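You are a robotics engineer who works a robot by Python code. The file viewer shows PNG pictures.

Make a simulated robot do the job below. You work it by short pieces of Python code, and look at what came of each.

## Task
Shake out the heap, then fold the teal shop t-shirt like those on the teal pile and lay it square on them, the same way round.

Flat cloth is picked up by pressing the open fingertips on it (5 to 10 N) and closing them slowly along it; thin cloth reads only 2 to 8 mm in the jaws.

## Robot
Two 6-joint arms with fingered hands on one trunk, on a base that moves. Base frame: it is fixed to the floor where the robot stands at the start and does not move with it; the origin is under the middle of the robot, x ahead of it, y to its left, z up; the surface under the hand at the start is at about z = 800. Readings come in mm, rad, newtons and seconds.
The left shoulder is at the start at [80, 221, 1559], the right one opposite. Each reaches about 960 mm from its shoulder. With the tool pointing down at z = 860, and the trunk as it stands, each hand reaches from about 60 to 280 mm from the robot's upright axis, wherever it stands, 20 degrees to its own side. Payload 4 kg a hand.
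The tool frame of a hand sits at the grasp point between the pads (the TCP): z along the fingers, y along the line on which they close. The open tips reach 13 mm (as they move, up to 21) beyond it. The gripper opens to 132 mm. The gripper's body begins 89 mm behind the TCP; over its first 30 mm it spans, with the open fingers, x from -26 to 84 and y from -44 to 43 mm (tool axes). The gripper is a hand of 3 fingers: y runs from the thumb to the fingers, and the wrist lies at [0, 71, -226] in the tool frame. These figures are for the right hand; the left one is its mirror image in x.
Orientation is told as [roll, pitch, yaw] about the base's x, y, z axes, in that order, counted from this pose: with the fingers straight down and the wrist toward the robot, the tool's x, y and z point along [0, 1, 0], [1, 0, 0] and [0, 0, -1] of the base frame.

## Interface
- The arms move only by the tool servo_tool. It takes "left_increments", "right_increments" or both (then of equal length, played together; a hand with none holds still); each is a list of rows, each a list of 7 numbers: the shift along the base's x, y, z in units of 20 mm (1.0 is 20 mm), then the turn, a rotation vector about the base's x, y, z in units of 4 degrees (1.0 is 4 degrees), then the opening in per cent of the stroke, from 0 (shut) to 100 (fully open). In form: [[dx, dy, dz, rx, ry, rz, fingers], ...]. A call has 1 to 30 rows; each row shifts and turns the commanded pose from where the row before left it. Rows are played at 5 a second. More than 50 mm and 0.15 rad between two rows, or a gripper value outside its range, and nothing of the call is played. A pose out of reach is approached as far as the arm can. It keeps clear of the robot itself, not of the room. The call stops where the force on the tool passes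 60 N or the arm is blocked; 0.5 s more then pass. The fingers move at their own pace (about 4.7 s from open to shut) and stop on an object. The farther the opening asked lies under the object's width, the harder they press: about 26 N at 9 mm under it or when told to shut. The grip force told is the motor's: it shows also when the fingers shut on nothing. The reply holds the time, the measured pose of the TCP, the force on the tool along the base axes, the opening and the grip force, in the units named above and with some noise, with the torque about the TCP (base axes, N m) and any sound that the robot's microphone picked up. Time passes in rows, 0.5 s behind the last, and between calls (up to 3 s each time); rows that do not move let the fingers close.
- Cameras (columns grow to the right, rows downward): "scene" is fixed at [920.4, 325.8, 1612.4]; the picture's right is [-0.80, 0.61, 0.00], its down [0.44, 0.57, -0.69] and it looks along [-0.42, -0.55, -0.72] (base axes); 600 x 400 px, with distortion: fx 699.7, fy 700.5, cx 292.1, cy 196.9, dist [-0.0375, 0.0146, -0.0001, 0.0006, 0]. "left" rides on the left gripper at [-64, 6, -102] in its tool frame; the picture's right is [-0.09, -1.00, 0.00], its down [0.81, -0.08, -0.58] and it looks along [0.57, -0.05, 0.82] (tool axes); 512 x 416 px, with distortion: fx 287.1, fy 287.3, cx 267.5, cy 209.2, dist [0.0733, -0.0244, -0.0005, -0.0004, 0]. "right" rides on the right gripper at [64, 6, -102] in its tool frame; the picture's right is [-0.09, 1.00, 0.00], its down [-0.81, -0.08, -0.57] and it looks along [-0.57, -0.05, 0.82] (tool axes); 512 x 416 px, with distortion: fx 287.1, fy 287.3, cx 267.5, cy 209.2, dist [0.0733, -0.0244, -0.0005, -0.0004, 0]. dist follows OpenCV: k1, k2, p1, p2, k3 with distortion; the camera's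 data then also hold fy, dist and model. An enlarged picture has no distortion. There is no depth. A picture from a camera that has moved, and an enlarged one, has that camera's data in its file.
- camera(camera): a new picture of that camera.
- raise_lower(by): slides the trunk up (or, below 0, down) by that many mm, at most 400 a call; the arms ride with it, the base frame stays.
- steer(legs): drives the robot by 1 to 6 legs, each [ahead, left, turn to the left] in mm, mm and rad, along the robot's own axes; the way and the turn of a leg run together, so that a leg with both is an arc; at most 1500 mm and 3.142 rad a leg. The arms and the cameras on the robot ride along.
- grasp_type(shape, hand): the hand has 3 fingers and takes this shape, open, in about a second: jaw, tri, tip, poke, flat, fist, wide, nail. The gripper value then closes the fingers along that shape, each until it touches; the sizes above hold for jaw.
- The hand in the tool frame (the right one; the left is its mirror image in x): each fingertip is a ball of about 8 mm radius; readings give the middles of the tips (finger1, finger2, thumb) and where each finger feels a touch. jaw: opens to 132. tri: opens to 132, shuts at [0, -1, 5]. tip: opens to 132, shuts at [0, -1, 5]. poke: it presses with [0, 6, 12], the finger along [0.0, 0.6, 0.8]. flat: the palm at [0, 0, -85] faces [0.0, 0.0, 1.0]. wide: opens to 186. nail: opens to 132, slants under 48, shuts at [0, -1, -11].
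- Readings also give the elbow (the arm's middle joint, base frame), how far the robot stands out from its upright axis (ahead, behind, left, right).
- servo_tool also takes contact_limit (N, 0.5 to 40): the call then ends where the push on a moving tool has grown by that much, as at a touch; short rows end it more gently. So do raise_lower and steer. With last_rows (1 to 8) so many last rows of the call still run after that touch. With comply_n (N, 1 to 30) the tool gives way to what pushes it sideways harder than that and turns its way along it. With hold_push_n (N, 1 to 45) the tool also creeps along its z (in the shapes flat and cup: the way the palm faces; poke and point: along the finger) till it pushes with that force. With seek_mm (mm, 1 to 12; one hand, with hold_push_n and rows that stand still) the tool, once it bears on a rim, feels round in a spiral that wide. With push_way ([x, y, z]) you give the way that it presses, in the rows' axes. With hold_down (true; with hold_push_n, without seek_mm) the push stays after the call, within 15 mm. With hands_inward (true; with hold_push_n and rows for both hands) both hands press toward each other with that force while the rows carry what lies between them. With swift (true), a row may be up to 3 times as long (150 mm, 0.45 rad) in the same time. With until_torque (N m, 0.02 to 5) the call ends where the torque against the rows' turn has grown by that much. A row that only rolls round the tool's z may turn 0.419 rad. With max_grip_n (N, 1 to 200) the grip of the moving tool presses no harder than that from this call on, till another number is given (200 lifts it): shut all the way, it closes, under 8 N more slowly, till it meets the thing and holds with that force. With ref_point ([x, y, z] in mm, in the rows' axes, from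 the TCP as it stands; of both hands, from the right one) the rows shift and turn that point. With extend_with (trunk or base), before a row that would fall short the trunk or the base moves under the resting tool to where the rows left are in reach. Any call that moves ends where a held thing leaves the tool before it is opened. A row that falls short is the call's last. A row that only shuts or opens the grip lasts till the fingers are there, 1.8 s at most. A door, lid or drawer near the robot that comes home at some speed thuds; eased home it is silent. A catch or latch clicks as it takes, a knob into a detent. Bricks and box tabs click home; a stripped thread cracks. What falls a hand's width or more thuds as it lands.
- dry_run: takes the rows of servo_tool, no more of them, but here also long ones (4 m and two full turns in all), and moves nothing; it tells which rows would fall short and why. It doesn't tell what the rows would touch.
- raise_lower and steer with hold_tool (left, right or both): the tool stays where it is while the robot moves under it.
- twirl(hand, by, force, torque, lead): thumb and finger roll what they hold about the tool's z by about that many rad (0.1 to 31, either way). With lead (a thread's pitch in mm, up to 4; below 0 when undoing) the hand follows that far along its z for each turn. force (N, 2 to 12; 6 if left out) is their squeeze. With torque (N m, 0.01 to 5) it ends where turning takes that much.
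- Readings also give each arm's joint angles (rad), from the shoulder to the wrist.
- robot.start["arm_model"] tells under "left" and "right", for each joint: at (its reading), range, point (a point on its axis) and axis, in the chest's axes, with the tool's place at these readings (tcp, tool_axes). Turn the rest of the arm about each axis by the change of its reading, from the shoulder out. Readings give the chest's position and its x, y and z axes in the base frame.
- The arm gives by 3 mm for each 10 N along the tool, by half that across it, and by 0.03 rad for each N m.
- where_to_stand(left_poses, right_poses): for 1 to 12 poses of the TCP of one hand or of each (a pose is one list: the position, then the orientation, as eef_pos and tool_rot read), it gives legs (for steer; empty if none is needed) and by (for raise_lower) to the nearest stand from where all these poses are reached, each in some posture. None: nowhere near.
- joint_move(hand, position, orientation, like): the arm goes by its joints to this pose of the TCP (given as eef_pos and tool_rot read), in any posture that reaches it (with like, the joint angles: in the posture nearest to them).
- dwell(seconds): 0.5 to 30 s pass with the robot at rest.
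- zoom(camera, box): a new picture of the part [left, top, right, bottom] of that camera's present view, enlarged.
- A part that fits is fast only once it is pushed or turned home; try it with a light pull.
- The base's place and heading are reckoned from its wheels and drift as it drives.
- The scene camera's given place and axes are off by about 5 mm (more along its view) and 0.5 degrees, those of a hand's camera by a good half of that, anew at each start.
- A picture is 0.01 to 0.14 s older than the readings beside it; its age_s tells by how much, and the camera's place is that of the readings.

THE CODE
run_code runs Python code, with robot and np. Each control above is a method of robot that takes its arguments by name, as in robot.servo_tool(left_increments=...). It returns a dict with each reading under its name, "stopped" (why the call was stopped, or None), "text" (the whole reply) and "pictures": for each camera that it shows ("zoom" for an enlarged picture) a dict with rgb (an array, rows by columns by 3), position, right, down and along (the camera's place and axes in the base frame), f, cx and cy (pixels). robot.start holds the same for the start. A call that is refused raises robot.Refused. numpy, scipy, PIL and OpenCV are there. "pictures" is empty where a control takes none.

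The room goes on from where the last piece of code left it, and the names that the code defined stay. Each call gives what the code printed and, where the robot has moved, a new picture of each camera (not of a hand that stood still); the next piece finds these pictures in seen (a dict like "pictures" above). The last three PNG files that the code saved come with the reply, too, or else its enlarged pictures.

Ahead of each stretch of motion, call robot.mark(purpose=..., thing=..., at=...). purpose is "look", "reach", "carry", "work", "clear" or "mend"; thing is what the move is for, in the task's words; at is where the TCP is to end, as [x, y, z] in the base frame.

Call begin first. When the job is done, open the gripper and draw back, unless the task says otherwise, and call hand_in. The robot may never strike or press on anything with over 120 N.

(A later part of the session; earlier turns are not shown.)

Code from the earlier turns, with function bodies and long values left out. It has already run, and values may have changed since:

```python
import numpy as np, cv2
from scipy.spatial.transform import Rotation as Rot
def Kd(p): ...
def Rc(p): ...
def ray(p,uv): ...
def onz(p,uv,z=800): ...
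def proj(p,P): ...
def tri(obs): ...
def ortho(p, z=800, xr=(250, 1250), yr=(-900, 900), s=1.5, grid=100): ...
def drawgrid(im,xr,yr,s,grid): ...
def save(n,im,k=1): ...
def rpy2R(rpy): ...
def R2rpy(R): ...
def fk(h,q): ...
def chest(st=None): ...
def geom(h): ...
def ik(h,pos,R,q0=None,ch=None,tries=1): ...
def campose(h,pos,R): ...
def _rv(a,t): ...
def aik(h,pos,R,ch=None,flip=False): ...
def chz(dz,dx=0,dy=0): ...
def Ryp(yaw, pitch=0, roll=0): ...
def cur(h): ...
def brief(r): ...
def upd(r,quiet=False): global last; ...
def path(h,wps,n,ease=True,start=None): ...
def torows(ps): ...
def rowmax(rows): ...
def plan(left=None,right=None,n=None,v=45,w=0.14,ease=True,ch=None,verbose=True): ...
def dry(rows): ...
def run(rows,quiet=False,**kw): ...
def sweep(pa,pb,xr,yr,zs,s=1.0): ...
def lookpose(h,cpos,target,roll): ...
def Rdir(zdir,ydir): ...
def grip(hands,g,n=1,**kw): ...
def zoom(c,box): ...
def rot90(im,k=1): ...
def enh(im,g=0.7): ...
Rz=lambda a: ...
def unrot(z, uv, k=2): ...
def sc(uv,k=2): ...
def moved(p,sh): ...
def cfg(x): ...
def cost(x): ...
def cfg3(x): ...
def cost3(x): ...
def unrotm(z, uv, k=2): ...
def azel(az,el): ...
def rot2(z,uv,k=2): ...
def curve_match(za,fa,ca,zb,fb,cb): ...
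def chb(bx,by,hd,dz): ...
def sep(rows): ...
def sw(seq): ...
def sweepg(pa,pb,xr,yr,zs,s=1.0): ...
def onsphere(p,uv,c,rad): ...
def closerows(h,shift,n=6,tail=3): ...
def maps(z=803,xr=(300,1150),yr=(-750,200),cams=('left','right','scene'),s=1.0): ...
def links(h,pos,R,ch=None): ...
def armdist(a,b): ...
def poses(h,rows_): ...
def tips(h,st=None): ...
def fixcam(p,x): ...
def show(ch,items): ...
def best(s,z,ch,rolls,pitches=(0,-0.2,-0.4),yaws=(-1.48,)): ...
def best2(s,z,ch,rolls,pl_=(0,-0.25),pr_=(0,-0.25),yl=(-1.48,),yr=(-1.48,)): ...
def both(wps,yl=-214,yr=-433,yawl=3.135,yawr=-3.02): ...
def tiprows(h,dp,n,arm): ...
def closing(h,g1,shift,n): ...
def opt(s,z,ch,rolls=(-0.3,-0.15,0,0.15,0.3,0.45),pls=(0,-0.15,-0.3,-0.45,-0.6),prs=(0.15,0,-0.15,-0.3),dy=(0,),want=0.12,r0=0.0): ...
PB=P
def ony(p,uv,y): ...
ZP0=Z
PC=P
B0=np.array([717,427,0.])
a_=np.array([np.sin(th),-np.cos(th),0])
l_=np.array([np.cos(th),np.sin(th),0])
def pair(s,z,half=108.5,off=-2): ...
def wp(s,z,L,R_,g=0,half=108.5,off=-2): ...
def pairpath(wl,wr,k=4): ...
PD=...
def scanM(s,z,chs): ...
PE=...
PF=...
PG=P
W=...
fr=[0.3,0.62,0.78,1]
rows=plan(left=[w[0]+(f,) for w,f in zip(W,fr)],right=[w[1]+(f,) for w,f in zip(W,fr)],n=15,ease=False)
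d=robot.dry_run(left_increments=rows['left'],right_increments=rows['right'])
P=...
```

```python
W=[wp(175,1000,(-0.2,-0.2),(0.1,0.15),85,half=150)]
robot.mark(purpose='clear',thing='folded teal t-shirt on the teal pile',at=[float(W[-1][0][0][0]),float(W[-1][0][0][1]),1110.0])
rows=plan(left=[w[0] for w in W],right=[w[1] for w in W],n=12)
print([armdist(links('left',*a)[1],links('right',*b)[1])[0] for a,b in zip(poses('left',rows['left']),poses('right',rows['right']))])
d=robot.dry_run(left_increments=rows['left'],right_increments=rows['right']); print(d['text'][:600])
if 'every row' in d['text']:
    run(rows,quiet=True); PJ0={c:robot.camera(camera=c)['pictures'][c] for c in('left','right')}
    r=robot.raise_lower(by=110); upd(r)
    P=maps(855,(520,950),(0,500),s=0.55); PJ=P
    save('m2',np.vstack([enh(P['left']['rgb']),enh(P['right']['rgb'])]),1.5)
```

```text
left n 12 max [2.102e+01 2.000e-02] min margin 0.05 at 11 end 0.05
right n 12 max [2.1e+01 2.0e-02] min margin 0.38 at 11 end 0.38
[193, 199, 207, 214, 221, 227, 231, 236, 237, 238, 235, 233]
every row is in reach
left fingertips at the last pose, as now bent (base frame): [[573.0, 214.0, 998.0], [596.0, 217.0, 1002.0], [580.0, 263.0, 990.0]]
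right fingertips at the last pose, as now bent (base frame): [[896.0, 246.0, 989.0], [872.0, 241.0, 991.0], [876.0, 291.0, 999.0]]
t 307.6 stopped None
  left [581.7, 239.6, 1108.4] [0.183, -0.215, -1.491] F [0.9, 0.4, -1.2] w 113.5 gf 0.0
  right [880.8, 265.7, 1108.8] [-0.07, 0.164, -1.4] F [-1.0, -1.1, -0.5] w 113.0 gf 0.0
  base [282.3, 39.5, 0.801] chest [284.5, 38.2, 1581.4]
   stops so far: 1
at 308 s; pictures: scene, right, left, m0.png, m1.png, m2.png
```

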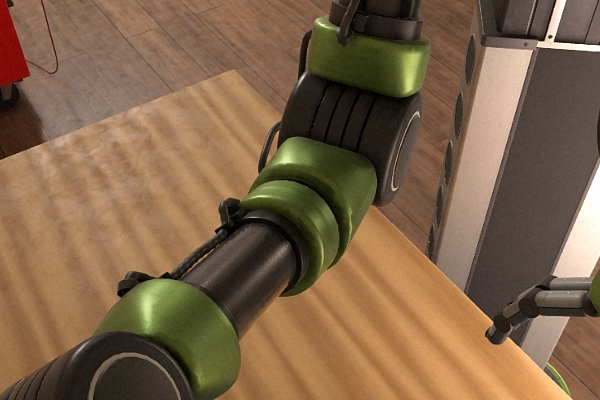

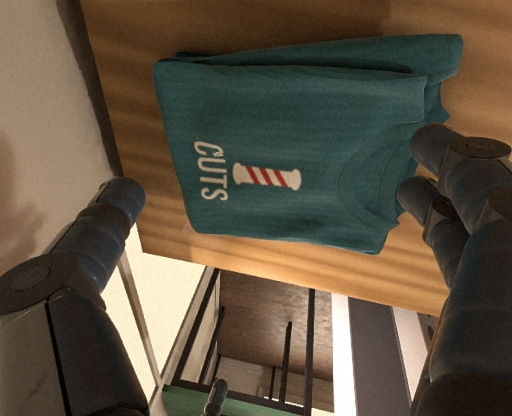

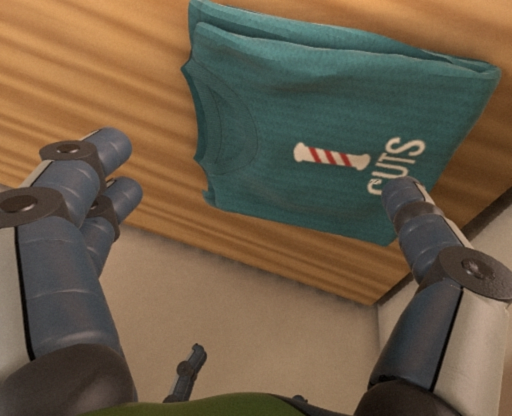

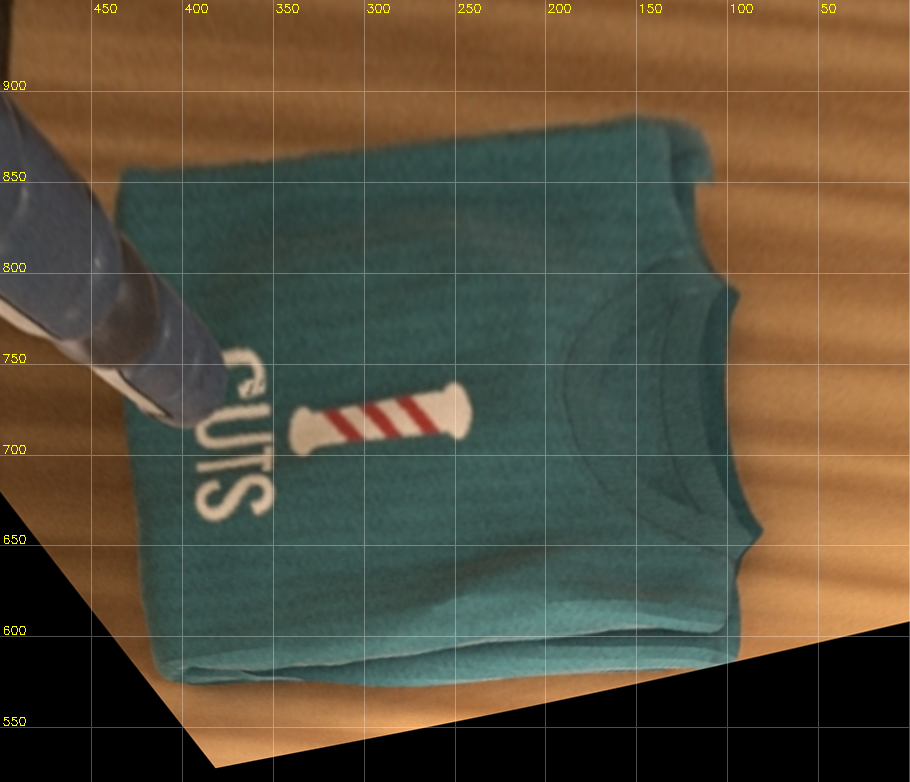

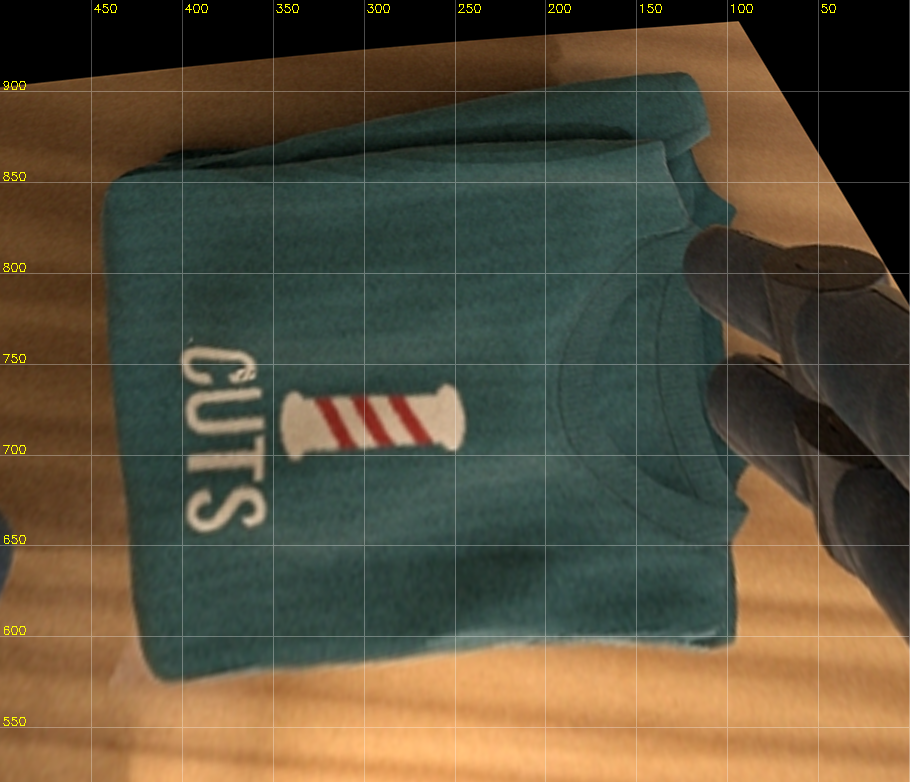

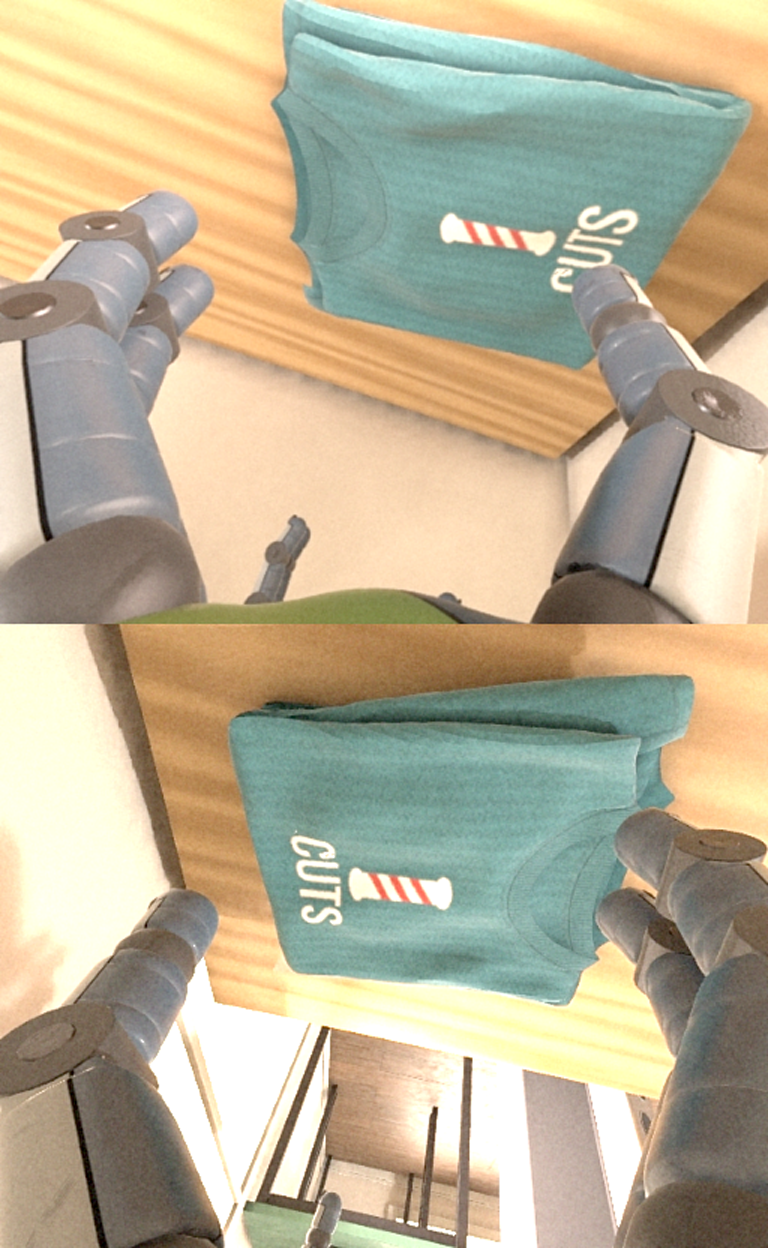

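```python
ZL=zoom('left',[170,0,512,260]); ZR=zoom('right',[140,10,480,280])
save('m0',enh(ZL['rgb'],0.9),2.4); save('m1',enh(ZR['rgb'],0.9),2.4)
save('m2',np.vstack([enh(PJ0['left']['rgb']),enh(PJ0['right']['rgb'])]),1.8)
```

```text
at 308 s; pictures: m0.png, m1.png, m2.png
```

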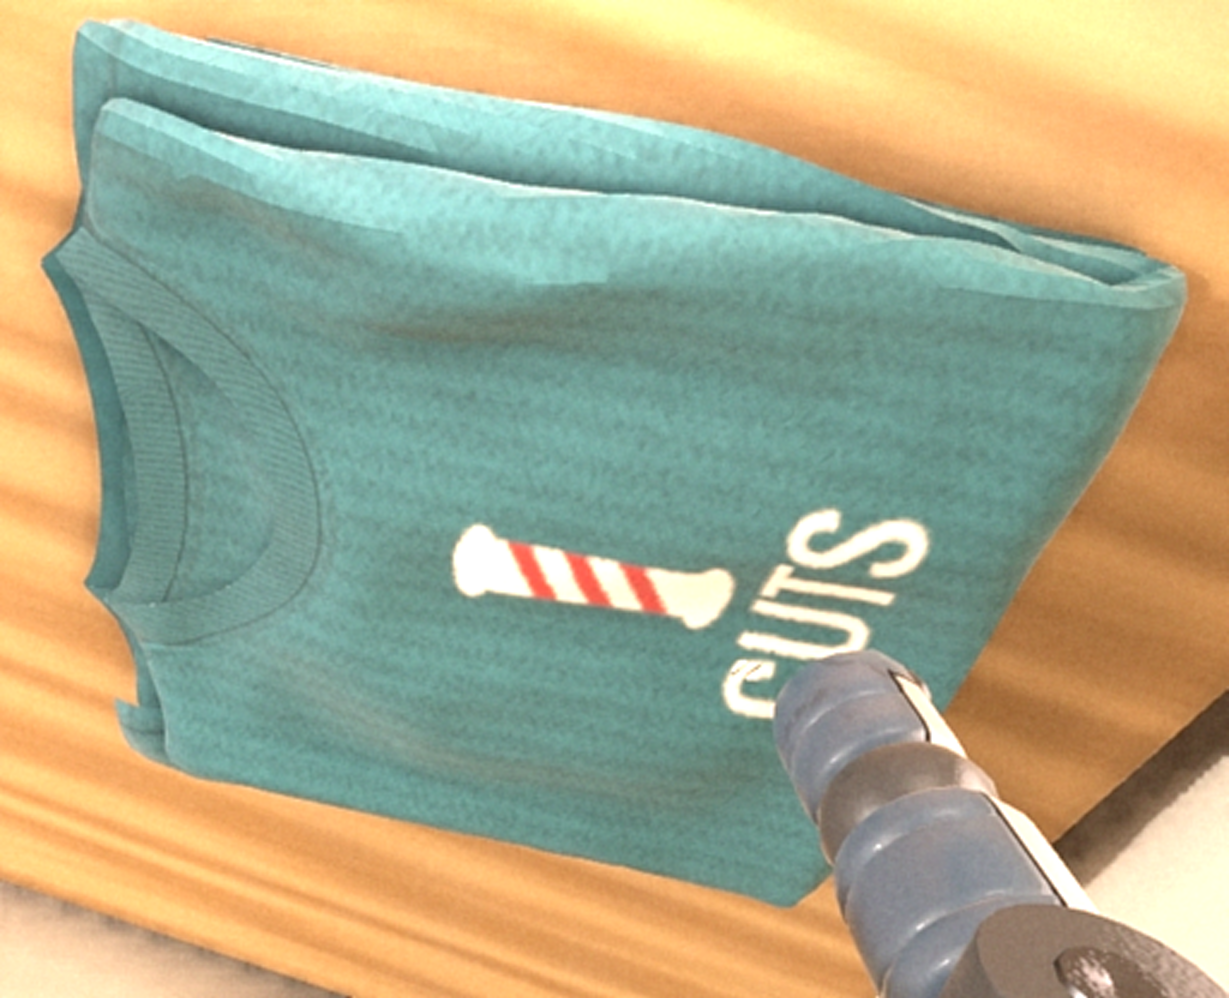

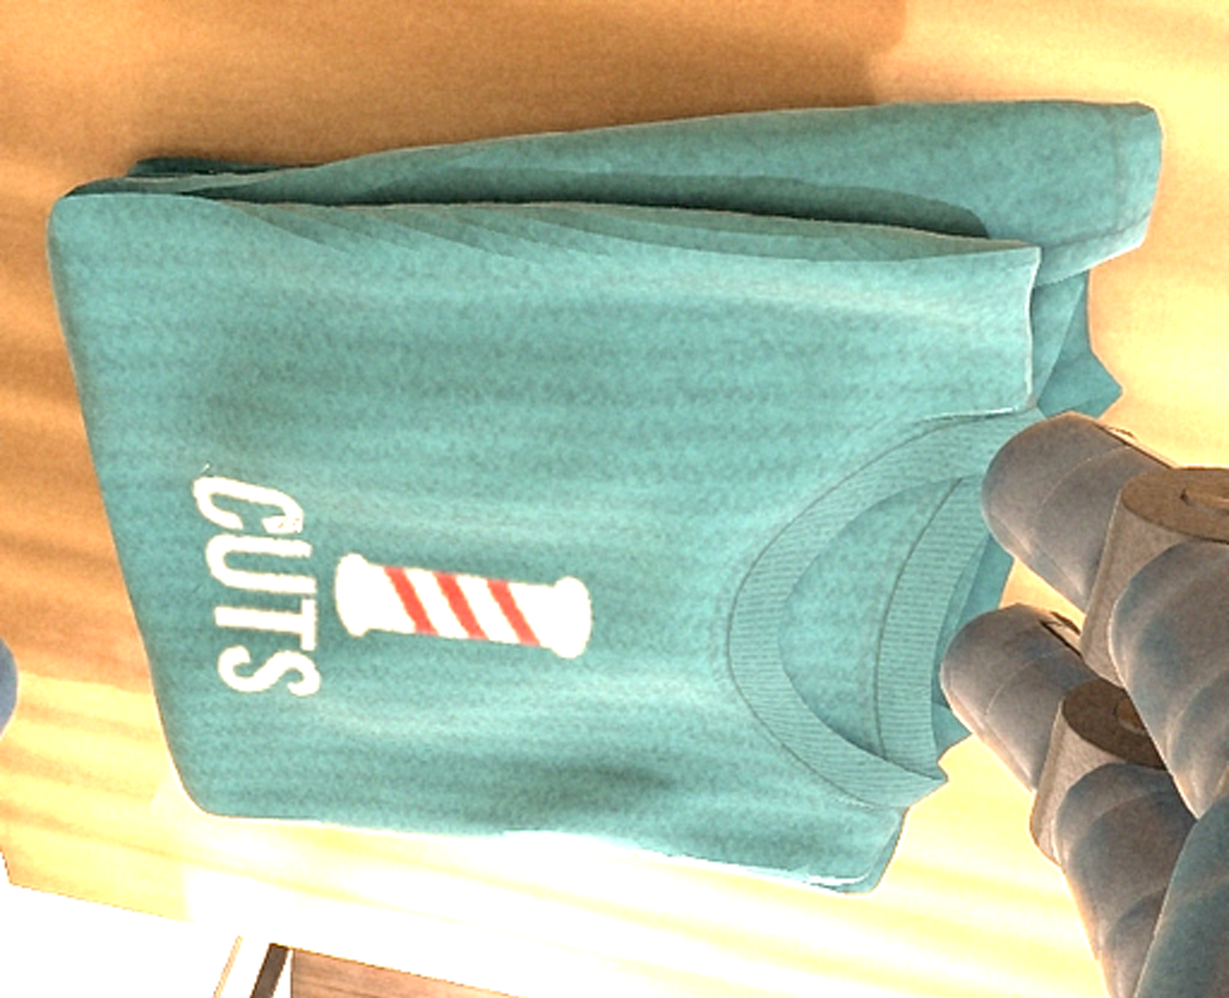

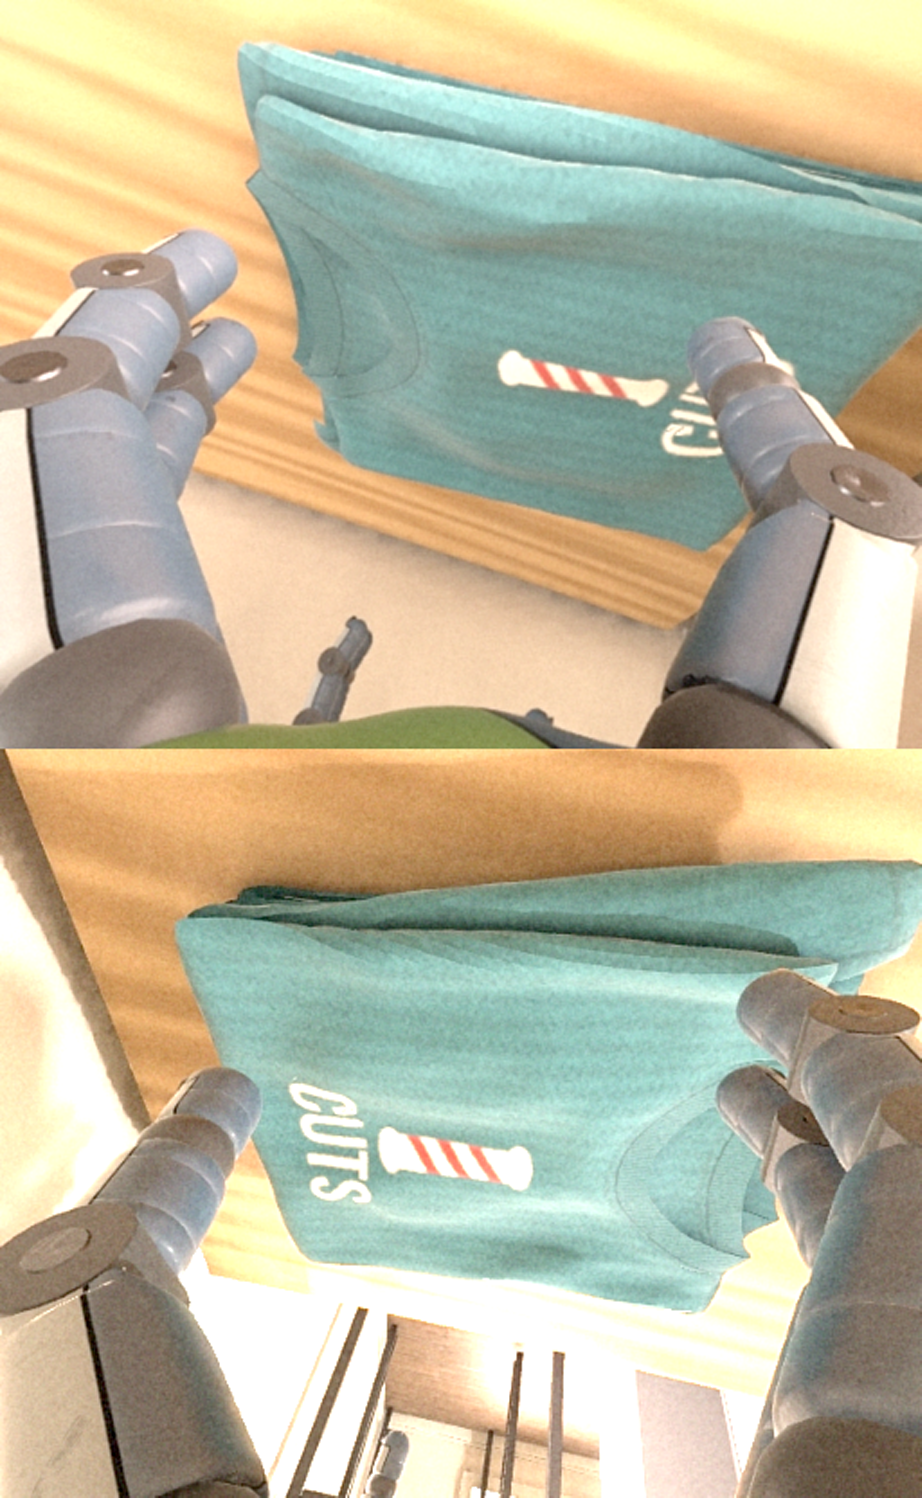

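```python
F={'pole top':((455,560),(590,618)),'pole bot':((733,590),(336,595)),'neck low':((322,505),(729,645)),'tip near':((45,260),(946,778)),
'seam near':((80,226),(905,806)),'seam far':((148,647),(1030,408)),'sh near':((107,103),(868,878)),'sh far':((168,762),(1040,248)),
'hem far':((130,745),(1158,115)),'hem flap far':((117,702),(1143,243)),'hem near':((80,25),(872,892)),'crease near':((1184,275),(205,812)),'crease far':((795,905),(55,200))}
def sl(X): d=X-B0; return round(d@a_),round(d@l_)
for k,(u,v) in F.items():
    X,e=tri([(ZL,(np.array(u)+.5)/2.4-.5),(ZR,(np.array(v)+.5)/2.4-.5)]); print(k,X.round(),'s,l',sl(X),np.abs(e).max())
# pile's top shirt from earlier pictures, triangulated
print('pile')
for k,obs in {'fold far':[(PC['right'],(119,213)),(PF['right'],(114,46)),(PE['right'],(28,15))],
              'fold near':[(PC['right'],(219,276)),(PE['right'],(113,208)),(PD['right'],(71,182)),(PB['right'],(359,370.5))],
              'sh far':[(PC['right'],(191,101)),(PC['left'],(323,162)),(PD['right'],(219,5))]}.items():
    X,e=tri(obs); print(k,X.round(),sl(X),np.abs(e).max())
for z in (820,830,840): print(z,'pile far tip',onz(ZR,np.array((1122,390))/2.4,z).round(),sl(onz(ZR,np.array((1122,390))/2.4,z)), 'near tip/sh from ZP0', [sl(onz(ZP0,np.array(u)/2,z)) for u in ((520,128),(720,240),(645,725))])
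```

```text
pole top [724. 243. 858.] s,l (184, -9) 1.2
pole bot [711. 345. 849.] s,l (81, -13) 2.2
neck low [719. 189. 855.] s,l (237, -18) 0.5
tip near [661.  81. 845.] s,l (340, -86) 4.0
seam near [645.  94. 848.] s,l (326, -100) 2.7
seam far [823. 118. 845.] s,l (317, 79) 2.4
sh near [606. 102. 854.] s,l (314, -139) 2.5
sh far [874. 138. 862.] s,l (302, 132) 0.6
hem far [905. 108. 830.] s,l (334, 160) 3.0
hem flap far [873. 101. 835.] s,l (339, 127) 0.2
hem near [589.  92. 847.] s,l (323, -156) 0.3
crease near [577. 411. 855.] s,l (4, -141) 1.3
crease far [852. 435. 858.] s,l (4, 135) 2.5
pile
fold far [849. 438. 821.] (1, 133) 1.3
fold near [579. 417. 822.] (-2, -138) 1.1
sh far [881. 122. 825.] (318, 137) 2.6
820 pile far tip [823.  79. 820.] (356, 76) near tip/sh from ZP0 [(363, -74), (310, -141), (-6, -140)]
830 pile far tip [827.  83. 830.] (352, 80) near tip/sh from ZP0 [(375, -73), (323, -138), (14, -137)]
840 pile far tip [830.  88. 840.] (347, 83) near tip/sh from ZP0 [(387, -72), (336, -135), (33, -134)]
at 308 s; pictures: none, as the robot has not moved
```

```python
def tuckpose(h,s,l,z,pitch,half=75):
    sg=1 if h=='right' else -1
    R=Ryp(-1.485+sg*0.08,pitch,0.0)
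    # inner finger and thumb, tool frame
    cands=[np.array([12,74,5.]),np.array([-12,74,5.])]; inner=min(cands,key=lambda t:sg*(R@t)@l_); th_=np.array([0,-75,4.])
    dz=(R@inner-R@th_)[2]; R=Rot.from_rotvec(l_*dz/149).as_matrix()@R
    mid=(R@inner+R@th_)/2
    p=B0+a_*s+l_*l+np.array([0,0,z])-mid
    return p,R,[(sl(p+R@t),round((p+R@t)[2])) for t in (inner,th_)]
for pl_,pr_ in ((-0.2,0.1),(-0.3,0.15),(-0.35,0.25)):
    for (ll,lr,z) in ((-178,182,900),(-176,180,829),(-141,139,838)):
        a=tuckpose('left',222,ll,z,pl_); b=tuckpose('right',222,lr,z,pr_)
        ml,Ll=links('left',a[0],a[1]); mr,Lr=links('right',b[0],b[1])
        print(pl_,pr_,z,round(ml,2),round(mr,2),armdist(Ll,Lr),a[2],b[2])
```

```text
-0.2 0.1 900 0.44 0.34 (233, 1, 0) [((297, -178), 900), ((147, -178), 900)] [((297, 182), 900), ((147, 182), 900)]
-0.2 0.1 829 0.61 -0.13 (342, 1, 1) [((297, -176), 829), ((147, -176), 829)] [((297, 180), 829), ((147, 180), 829)]
-0.2 0.1 838 0.62 0.19 (236, 1, 1) [((297, -141), 838), ((147, -141), 838)] [((297, 139), 838), ((147, 139), 838)]
-0.3 0.15 900 0.49 0.25 (266, 1, 0) [((297, -178), 900), ((147, -178), 900)] [((297, 182), 900), ((147, 182), 900)]
-0.3 0.15 829 0.66 -0.22 (368, 1, 1) [((297, -176), 829), ((147, -176), 829)] [((297, 180), 829), ((147, 180), 829)]
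-0.3 0.15 838 0.67 0.11 (271, 1, 1) [((297, -141), 838), ((147, -141), 838)] [((297, 139), 838), ((147, 139), 838)]
-0.35 0.25 900 0.52 0.06 (319, 1, 0) [((297, -178), 900), ((147, -178), 900)] [((297, 182), 900), ((147, 182), 900)]
-0.35 0.25 829 0.66 -0.41 (370, 3, 3) [((297, -176), 829), ((147, -176), 829)] [((297, 180), 829), ((147, 180), 829)]
-0.35 0.25 838 0.7 -0.08 (294, 3, 3) [((297, -141), 838), ((147, -141), 838)] [((297, 139), 838), ((147, 139), 838)]
at 308 s; pictures: none, as the robot has not moved
```

```python
PLp,PRp=-0.3,-0.03
def tk(ll,lr,zl,zr,s=222):
    a=tuckpose('left',s,ll,zl,PLp); b=tuckpose('right',s,lr,zr,PRp); return (a[0],a[1],100),(b[0],b[1],100)
W=[tk(-180,183,900,900),tk(-178,181,836,828)]
robot.mark(purpose='reach',thing='overhanging side edges of the folded teal t-shirt',at=[float(v) for v in W[-1][1][0]])
rows=plan(left=[w[0] for w in W],right=[w[1] for w in W],n=12)
print([armdist(links('left',*a)[1],links('right',*b)[1])[0] for a,b in zip(poses('left',rows['left']),poses('right',rows['right']))])
d=robot.dry_run(left_increments=rows['left'],right_increments=rows['right']); print(d['text'][:600])
if 'every row' in d['text']:
    run(rows)
    for h in('left','right'): print([(sl(t),round(t[2])) for t in tips(h)])
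    PL=robot.camera(camera='left')['pictures']['left']; PR=robot.camera(camera='right')['pictures']['right']
    save('m0',enh(PL['rgb']),2); save('m1',enh(PR['rgb']),2)
```

```text
left n 12 max [28.87  0.03] min margin 0.07 at 0 end 0.64
right n 12 max [29.64  0.03] min margin 0.06 at 11 end 0.06
[229, 218, 207, 198, 193, 193, 199, 212, 234, 263, 293, 305]
every row is in reach
left fingertips at the last pose, as now bent (base frame): [[543.0, 126.0, 829.0], [565.0, 127.0, 837.0], [552.0, 255.0, 837.0]]
right fingertips at the last pose, as now bent (base frame): [[945.0, 161.0, 828.0], [921.0, 158.0, 827.0], [911.0, 286.0, 829.0]]
t 310.4 stopped None
  left [550.8, 189.9, 839.2] [0.302, 0.018, -1.559] F [1.2, 1.0, -0.6] w 131.2 gf 0.2
  right [921.9, 221.4, 833.0] [0.024, -0.005, -1.396] F [0.4, -0.6, -0.5] w 131.2 gf 0.1
  base [282.3, 39.5, 0.801] chest [284.7, 38.0, 1581.4]
   left joints allow a turn about the tool's z of: [1.571, -4.189] | right joints allow a turn about the tool's z of: [1.047, -0.175] | stops so far: 1
[((294, -201), 829), ((296, -178), 837), ((147, -180), 836)]
[((296, 205), 828), ((297, 181), 828), ((148, 180), 829)]
at 310 s; pictures: scene, right, left, m0.png, m1.png
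```

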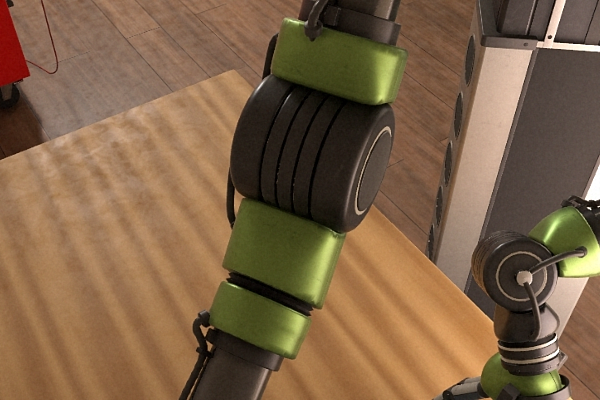

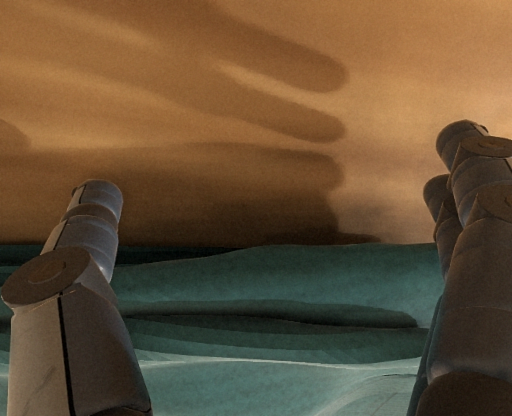

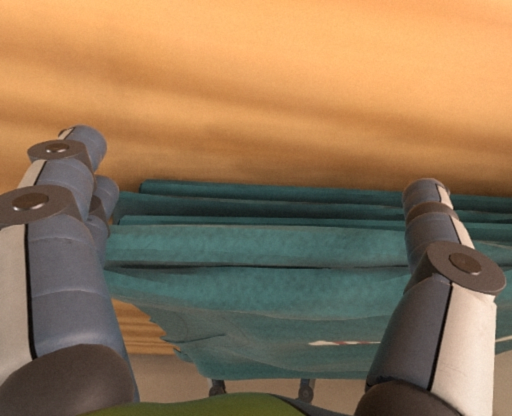

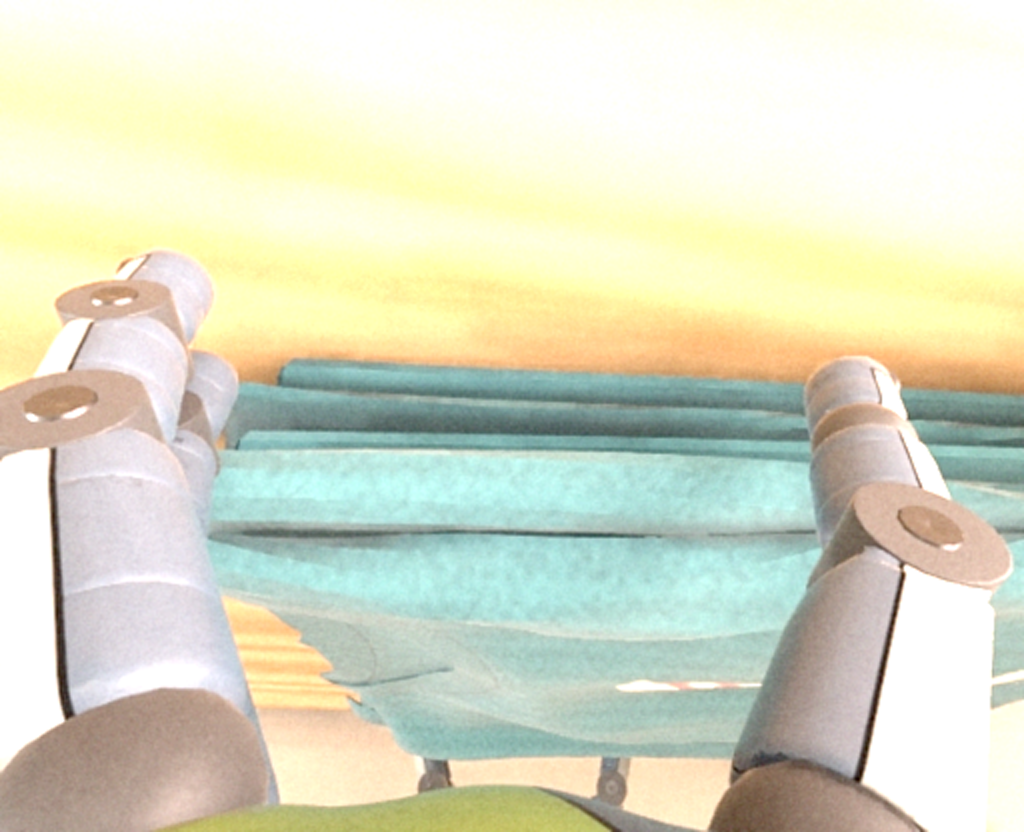

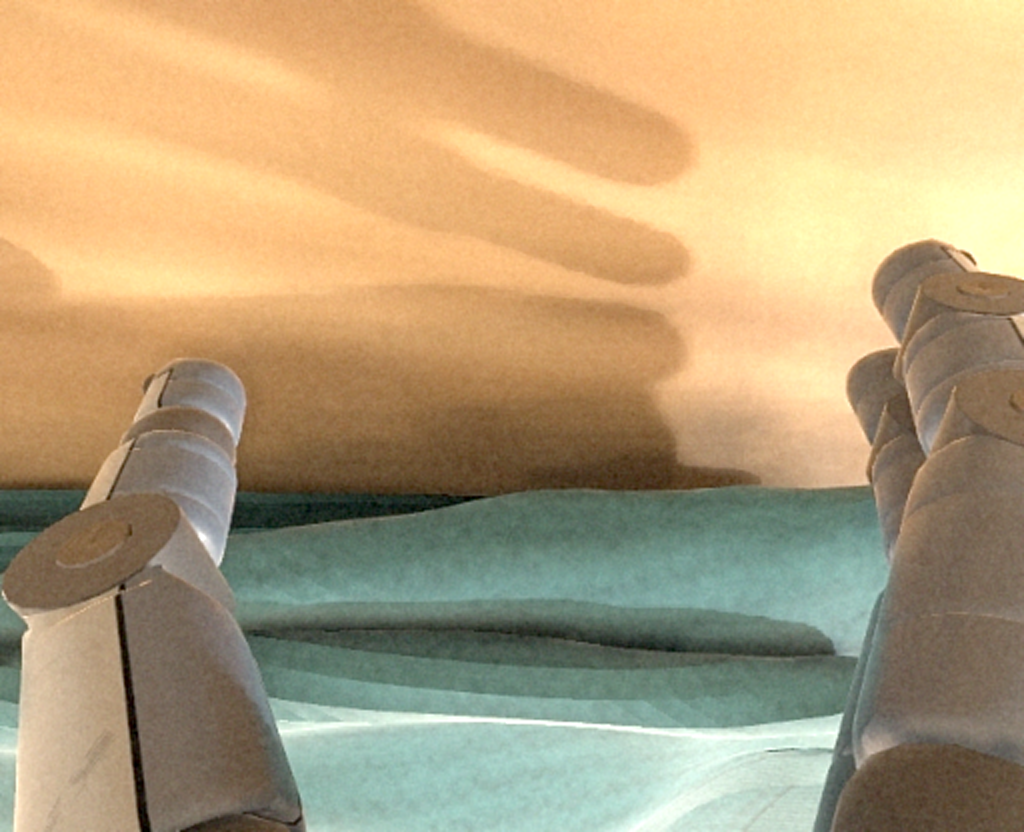

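```python
def onl(p,uv,l):
    v=ray(p,uv)[0]; o=np.array(p['position']); t=(l-(o-B0)@l_)/(v@l_); X=o+v*t; return sl(X)[0],round(X[2])
print('left: pile rows',[(v,onl(PL,(250,v/2),-138)) for v in (368,397,402,432,436,452)])
print('left: my hem layer',[(v,onl(PL,(250,v/2),-156)) for v in (455,490,530)],[(v,onl(PL,(250,v/2),-137)) for v in (535,632)])
print('right: pile',[(v,onl(PR,(150,v/2),137)) for v in (492,510,530)])
print('right: my hem layer',[(u,v,onl(PR,(u/2,v/2),l)) for u,v,l in ((240,535,155),(560,490,160),(850,486,163),(560,600,160))],[(v,onl(PR,(280,v/2),132)) for v in (640,725)])
print(sl(np.array(PL['position'])),PL['position'],sl(np.array(PR['position'])),PR['position'])
```

```text
left: pile rows [(368, (234, 789)), (397, (233, 801)), (402, (233, 803)), (432, (232, 815)), (436, (232, 817)), (452, (232, 822))]
left: my hem layer [(455, (231, 836)), (490, (230, 846)), (530, (230, 856))] [(535, (231, 848)), (632, (230, 873))]
right: pile [(492, (153, 806)), (510, (156, 814)), (530, (158, 822))]
right: my hem layer [(240, 535, (156, 842)), (560, 490, (228, 833)), (850, 486, (293, 836)), (560, 600, (226, 865))] [(640, (227, 853)), (725, (227, 873))]
(223, -278) [459.2 181.4 917.3] (222, 249) [984.1 227.3 936.4]
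at 310 s; pictures: none, as the robot has not moved
```

```python
W=[tk(-165,168,841,836),tk(-140,137,843,842)]
robot.mark(purpose='work',thing='square the folded teal t-shirt on the teal pile',at=[float(v) for v in W[-1][1][0]])
rows=plan(left=[w[0] for w in W],right=[w[1] for w in W],n=9)
d=robot.dry_run(left_increments=rows['left'],right_increments=rows['right']); print(d['text'][:100])
if 'every row' in d['text']:
    run(rows,contact_limit=6)
    for h in('left','right'): print([(sl(t),round(t[2])) for t in tips(h)])
    PL=robot.camera(camera='left')['pictures']['left']; PR=robot.camera(camera='right')['pictures']['right']
    save('m0',enh(PL['rgb']),2); save('m1',enh(PR['rgb']),2)
```

```text
left n 9 max [5.79 0.  ] min margin 0.63 at 0 end 0.66
right n 9 max [6.82 0.  ] min margin 0.07 at 0 end 0.44
every row is in reach
left fingertips at the last pose, as now bent (base frame): [[581.0, 119.0, 83
t 313.2 stopped stopped in row 9 (left hand): the force on the tool changed by as much as was asked; the commanded pose now lies on the row's line, as far along as the tool got
  left [584.2, 193.2, 845.6] [0.3, 0.016, -1.571] F [-1.1, 0.8, 0.1] w 131.2 gf 0.1
  right [884.8, 219.6, 847.5] [0.03, -0.014, -1.403] F [1.0, -0.2, 1.1] w 131.4 gf 0.1
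  base [282.3, 39.5, 0.801] chest [284.7, 37.9, 1581.4]
   left joints allow a turn about the tool's z of: [1.571, -4.189] | right joints allow a turn about the tool's z of: [0.873, -1.047] | stops so far: 1 | stopped in row 9 (left hand): the force on the tool changed by as much as was asked; the commanded pose now lies on the row's line, as far along as the tool got
[((294, -168), 836), ((296, -146), 843), ((147, -145), 842)]
[((294, 168), 843), ((298, 144), 843), ((147, 143), 843)]
at 314 s; pictures: scene, right, left, m0.png, m1.png
```

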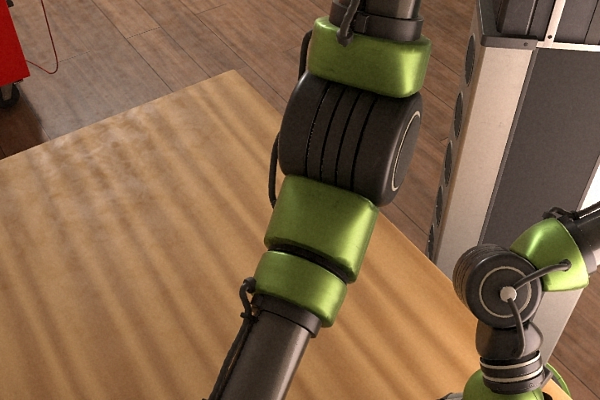

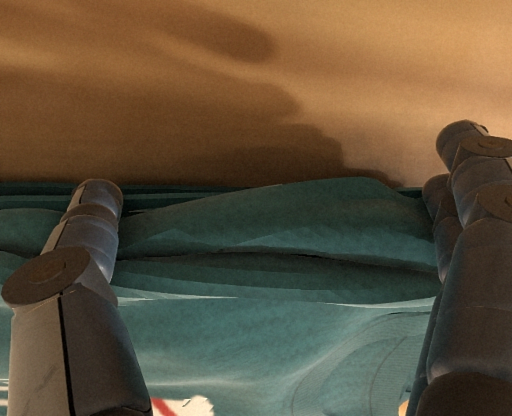

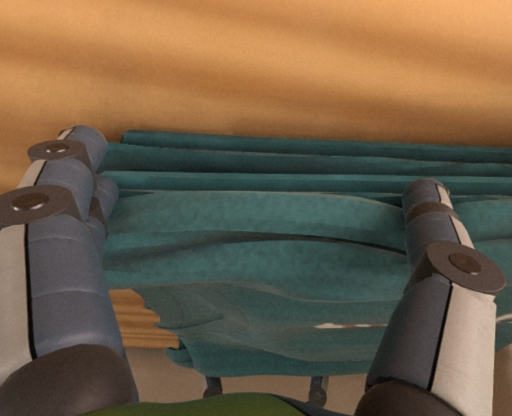

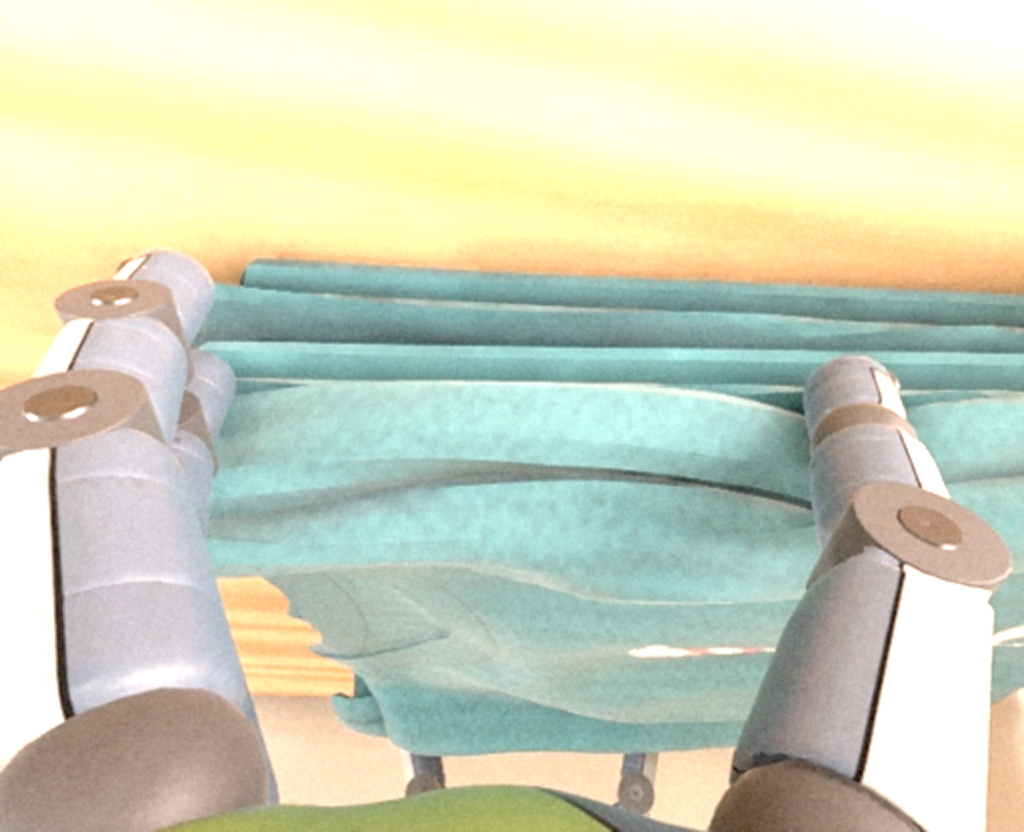

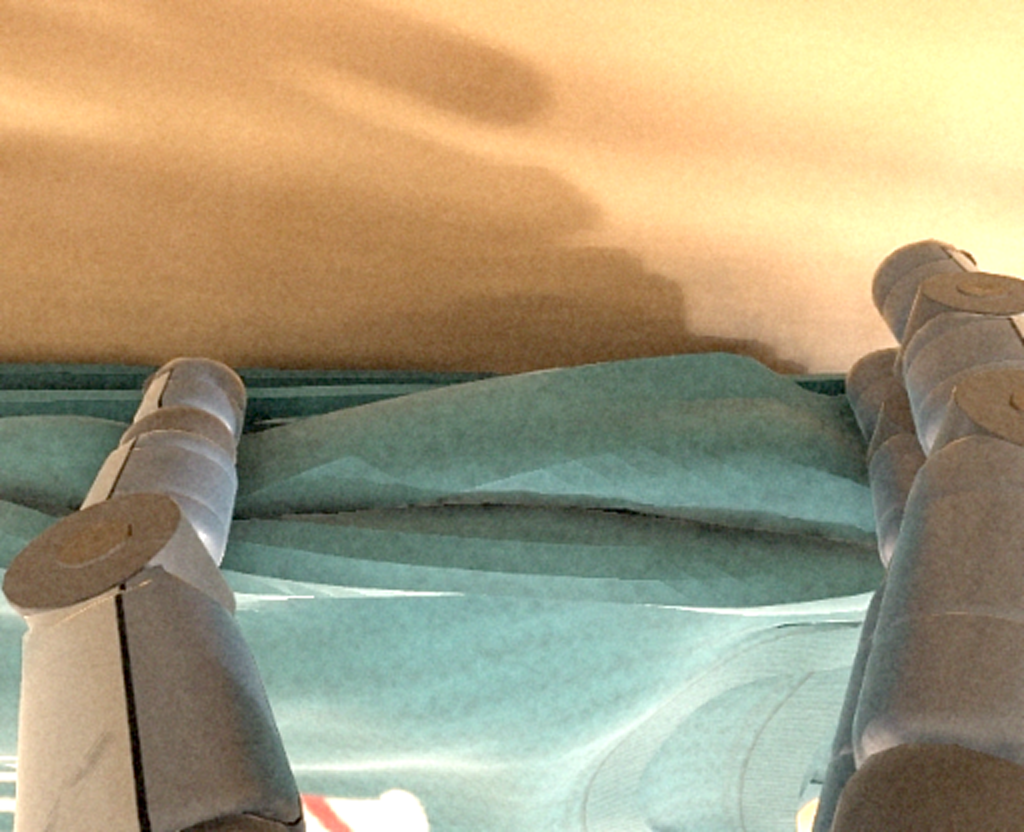

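```python
W=[tk(-170,170,848,848),tk(-178,180,915,915)]
robot.mark(purpose='clear',thing='folded teal t-shirt on the teal pile',at=[float(v) for v in W[-1][1][0]])
rows=plan(left=[w[0] for w in W],right=[w[1] for w in W],n=7)
d=robot.dry_run(left_increments=rows['left'],right_increments=rows['right']); print(d['text'][:100])
if 'every row' in d['text']:
    run(rows)
    P=maps(843,(520,950),(0,500),s=0.55); PK=P
    def pileoutline(im,xr,yr,s):
        pts=[B0+a_*ss+l_*ll for ss,ll in ((0,-139),(0,137),(318,137),(355,76),(355,-74),(318,-139))]
        uv=np.array([[(yr[1]-p[1])/s,(xr[1]-p[0])/s] for p in pts]).astype(np.int32); im=np.ascontiguousarray(im); cv2.polylines(im,[uv],True,(255,0,255),1); return im
    for i,c in enumerate(('left','right')): save('m%d'%i,pileoutline(ortho(P[c],843,(520,950),(0,500),0.55,50),(520,950),(0,500),0.55))
    save('m2',np.vstack([enh(P['left']['rgb']),enh(P['right']['rgb'])]),1.5)
```

```text
left n 7 max [20.58  0.  ] min margin 0.46 at 6 end 0.46
right n 7 max [20.89  0.  ] min margin 0.29 at 1 end 0.68
every row is in reach
left fingertips at the last pose, as now bent (base frame): [[543.0, 116.0, 90
t 316.1 stopped None
  left [551.5, 189.6, 918.0] [0.3, 0.016, -1.562] F [0.7, 1.1, -1.1] w 131.2 gf 0.1
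  right [920.9, 221.5, 919.4] [0.035, -0.007, -1.41] F [-0.7, 0.3, -0.8] w 131.4 gf 0.0
  base [282.3, 39.5, 0.801] chest [284.2, 37.8, 1581.4]
   left joints allow a turn about the tool's z of: [1.571, -4.189] | right joints allow a turn about the tool's z of: [1.047, -5.061] | stops so far: 1
at 316 s; pictures: scene, right, left, m0.png, m1.png, m2.png
```

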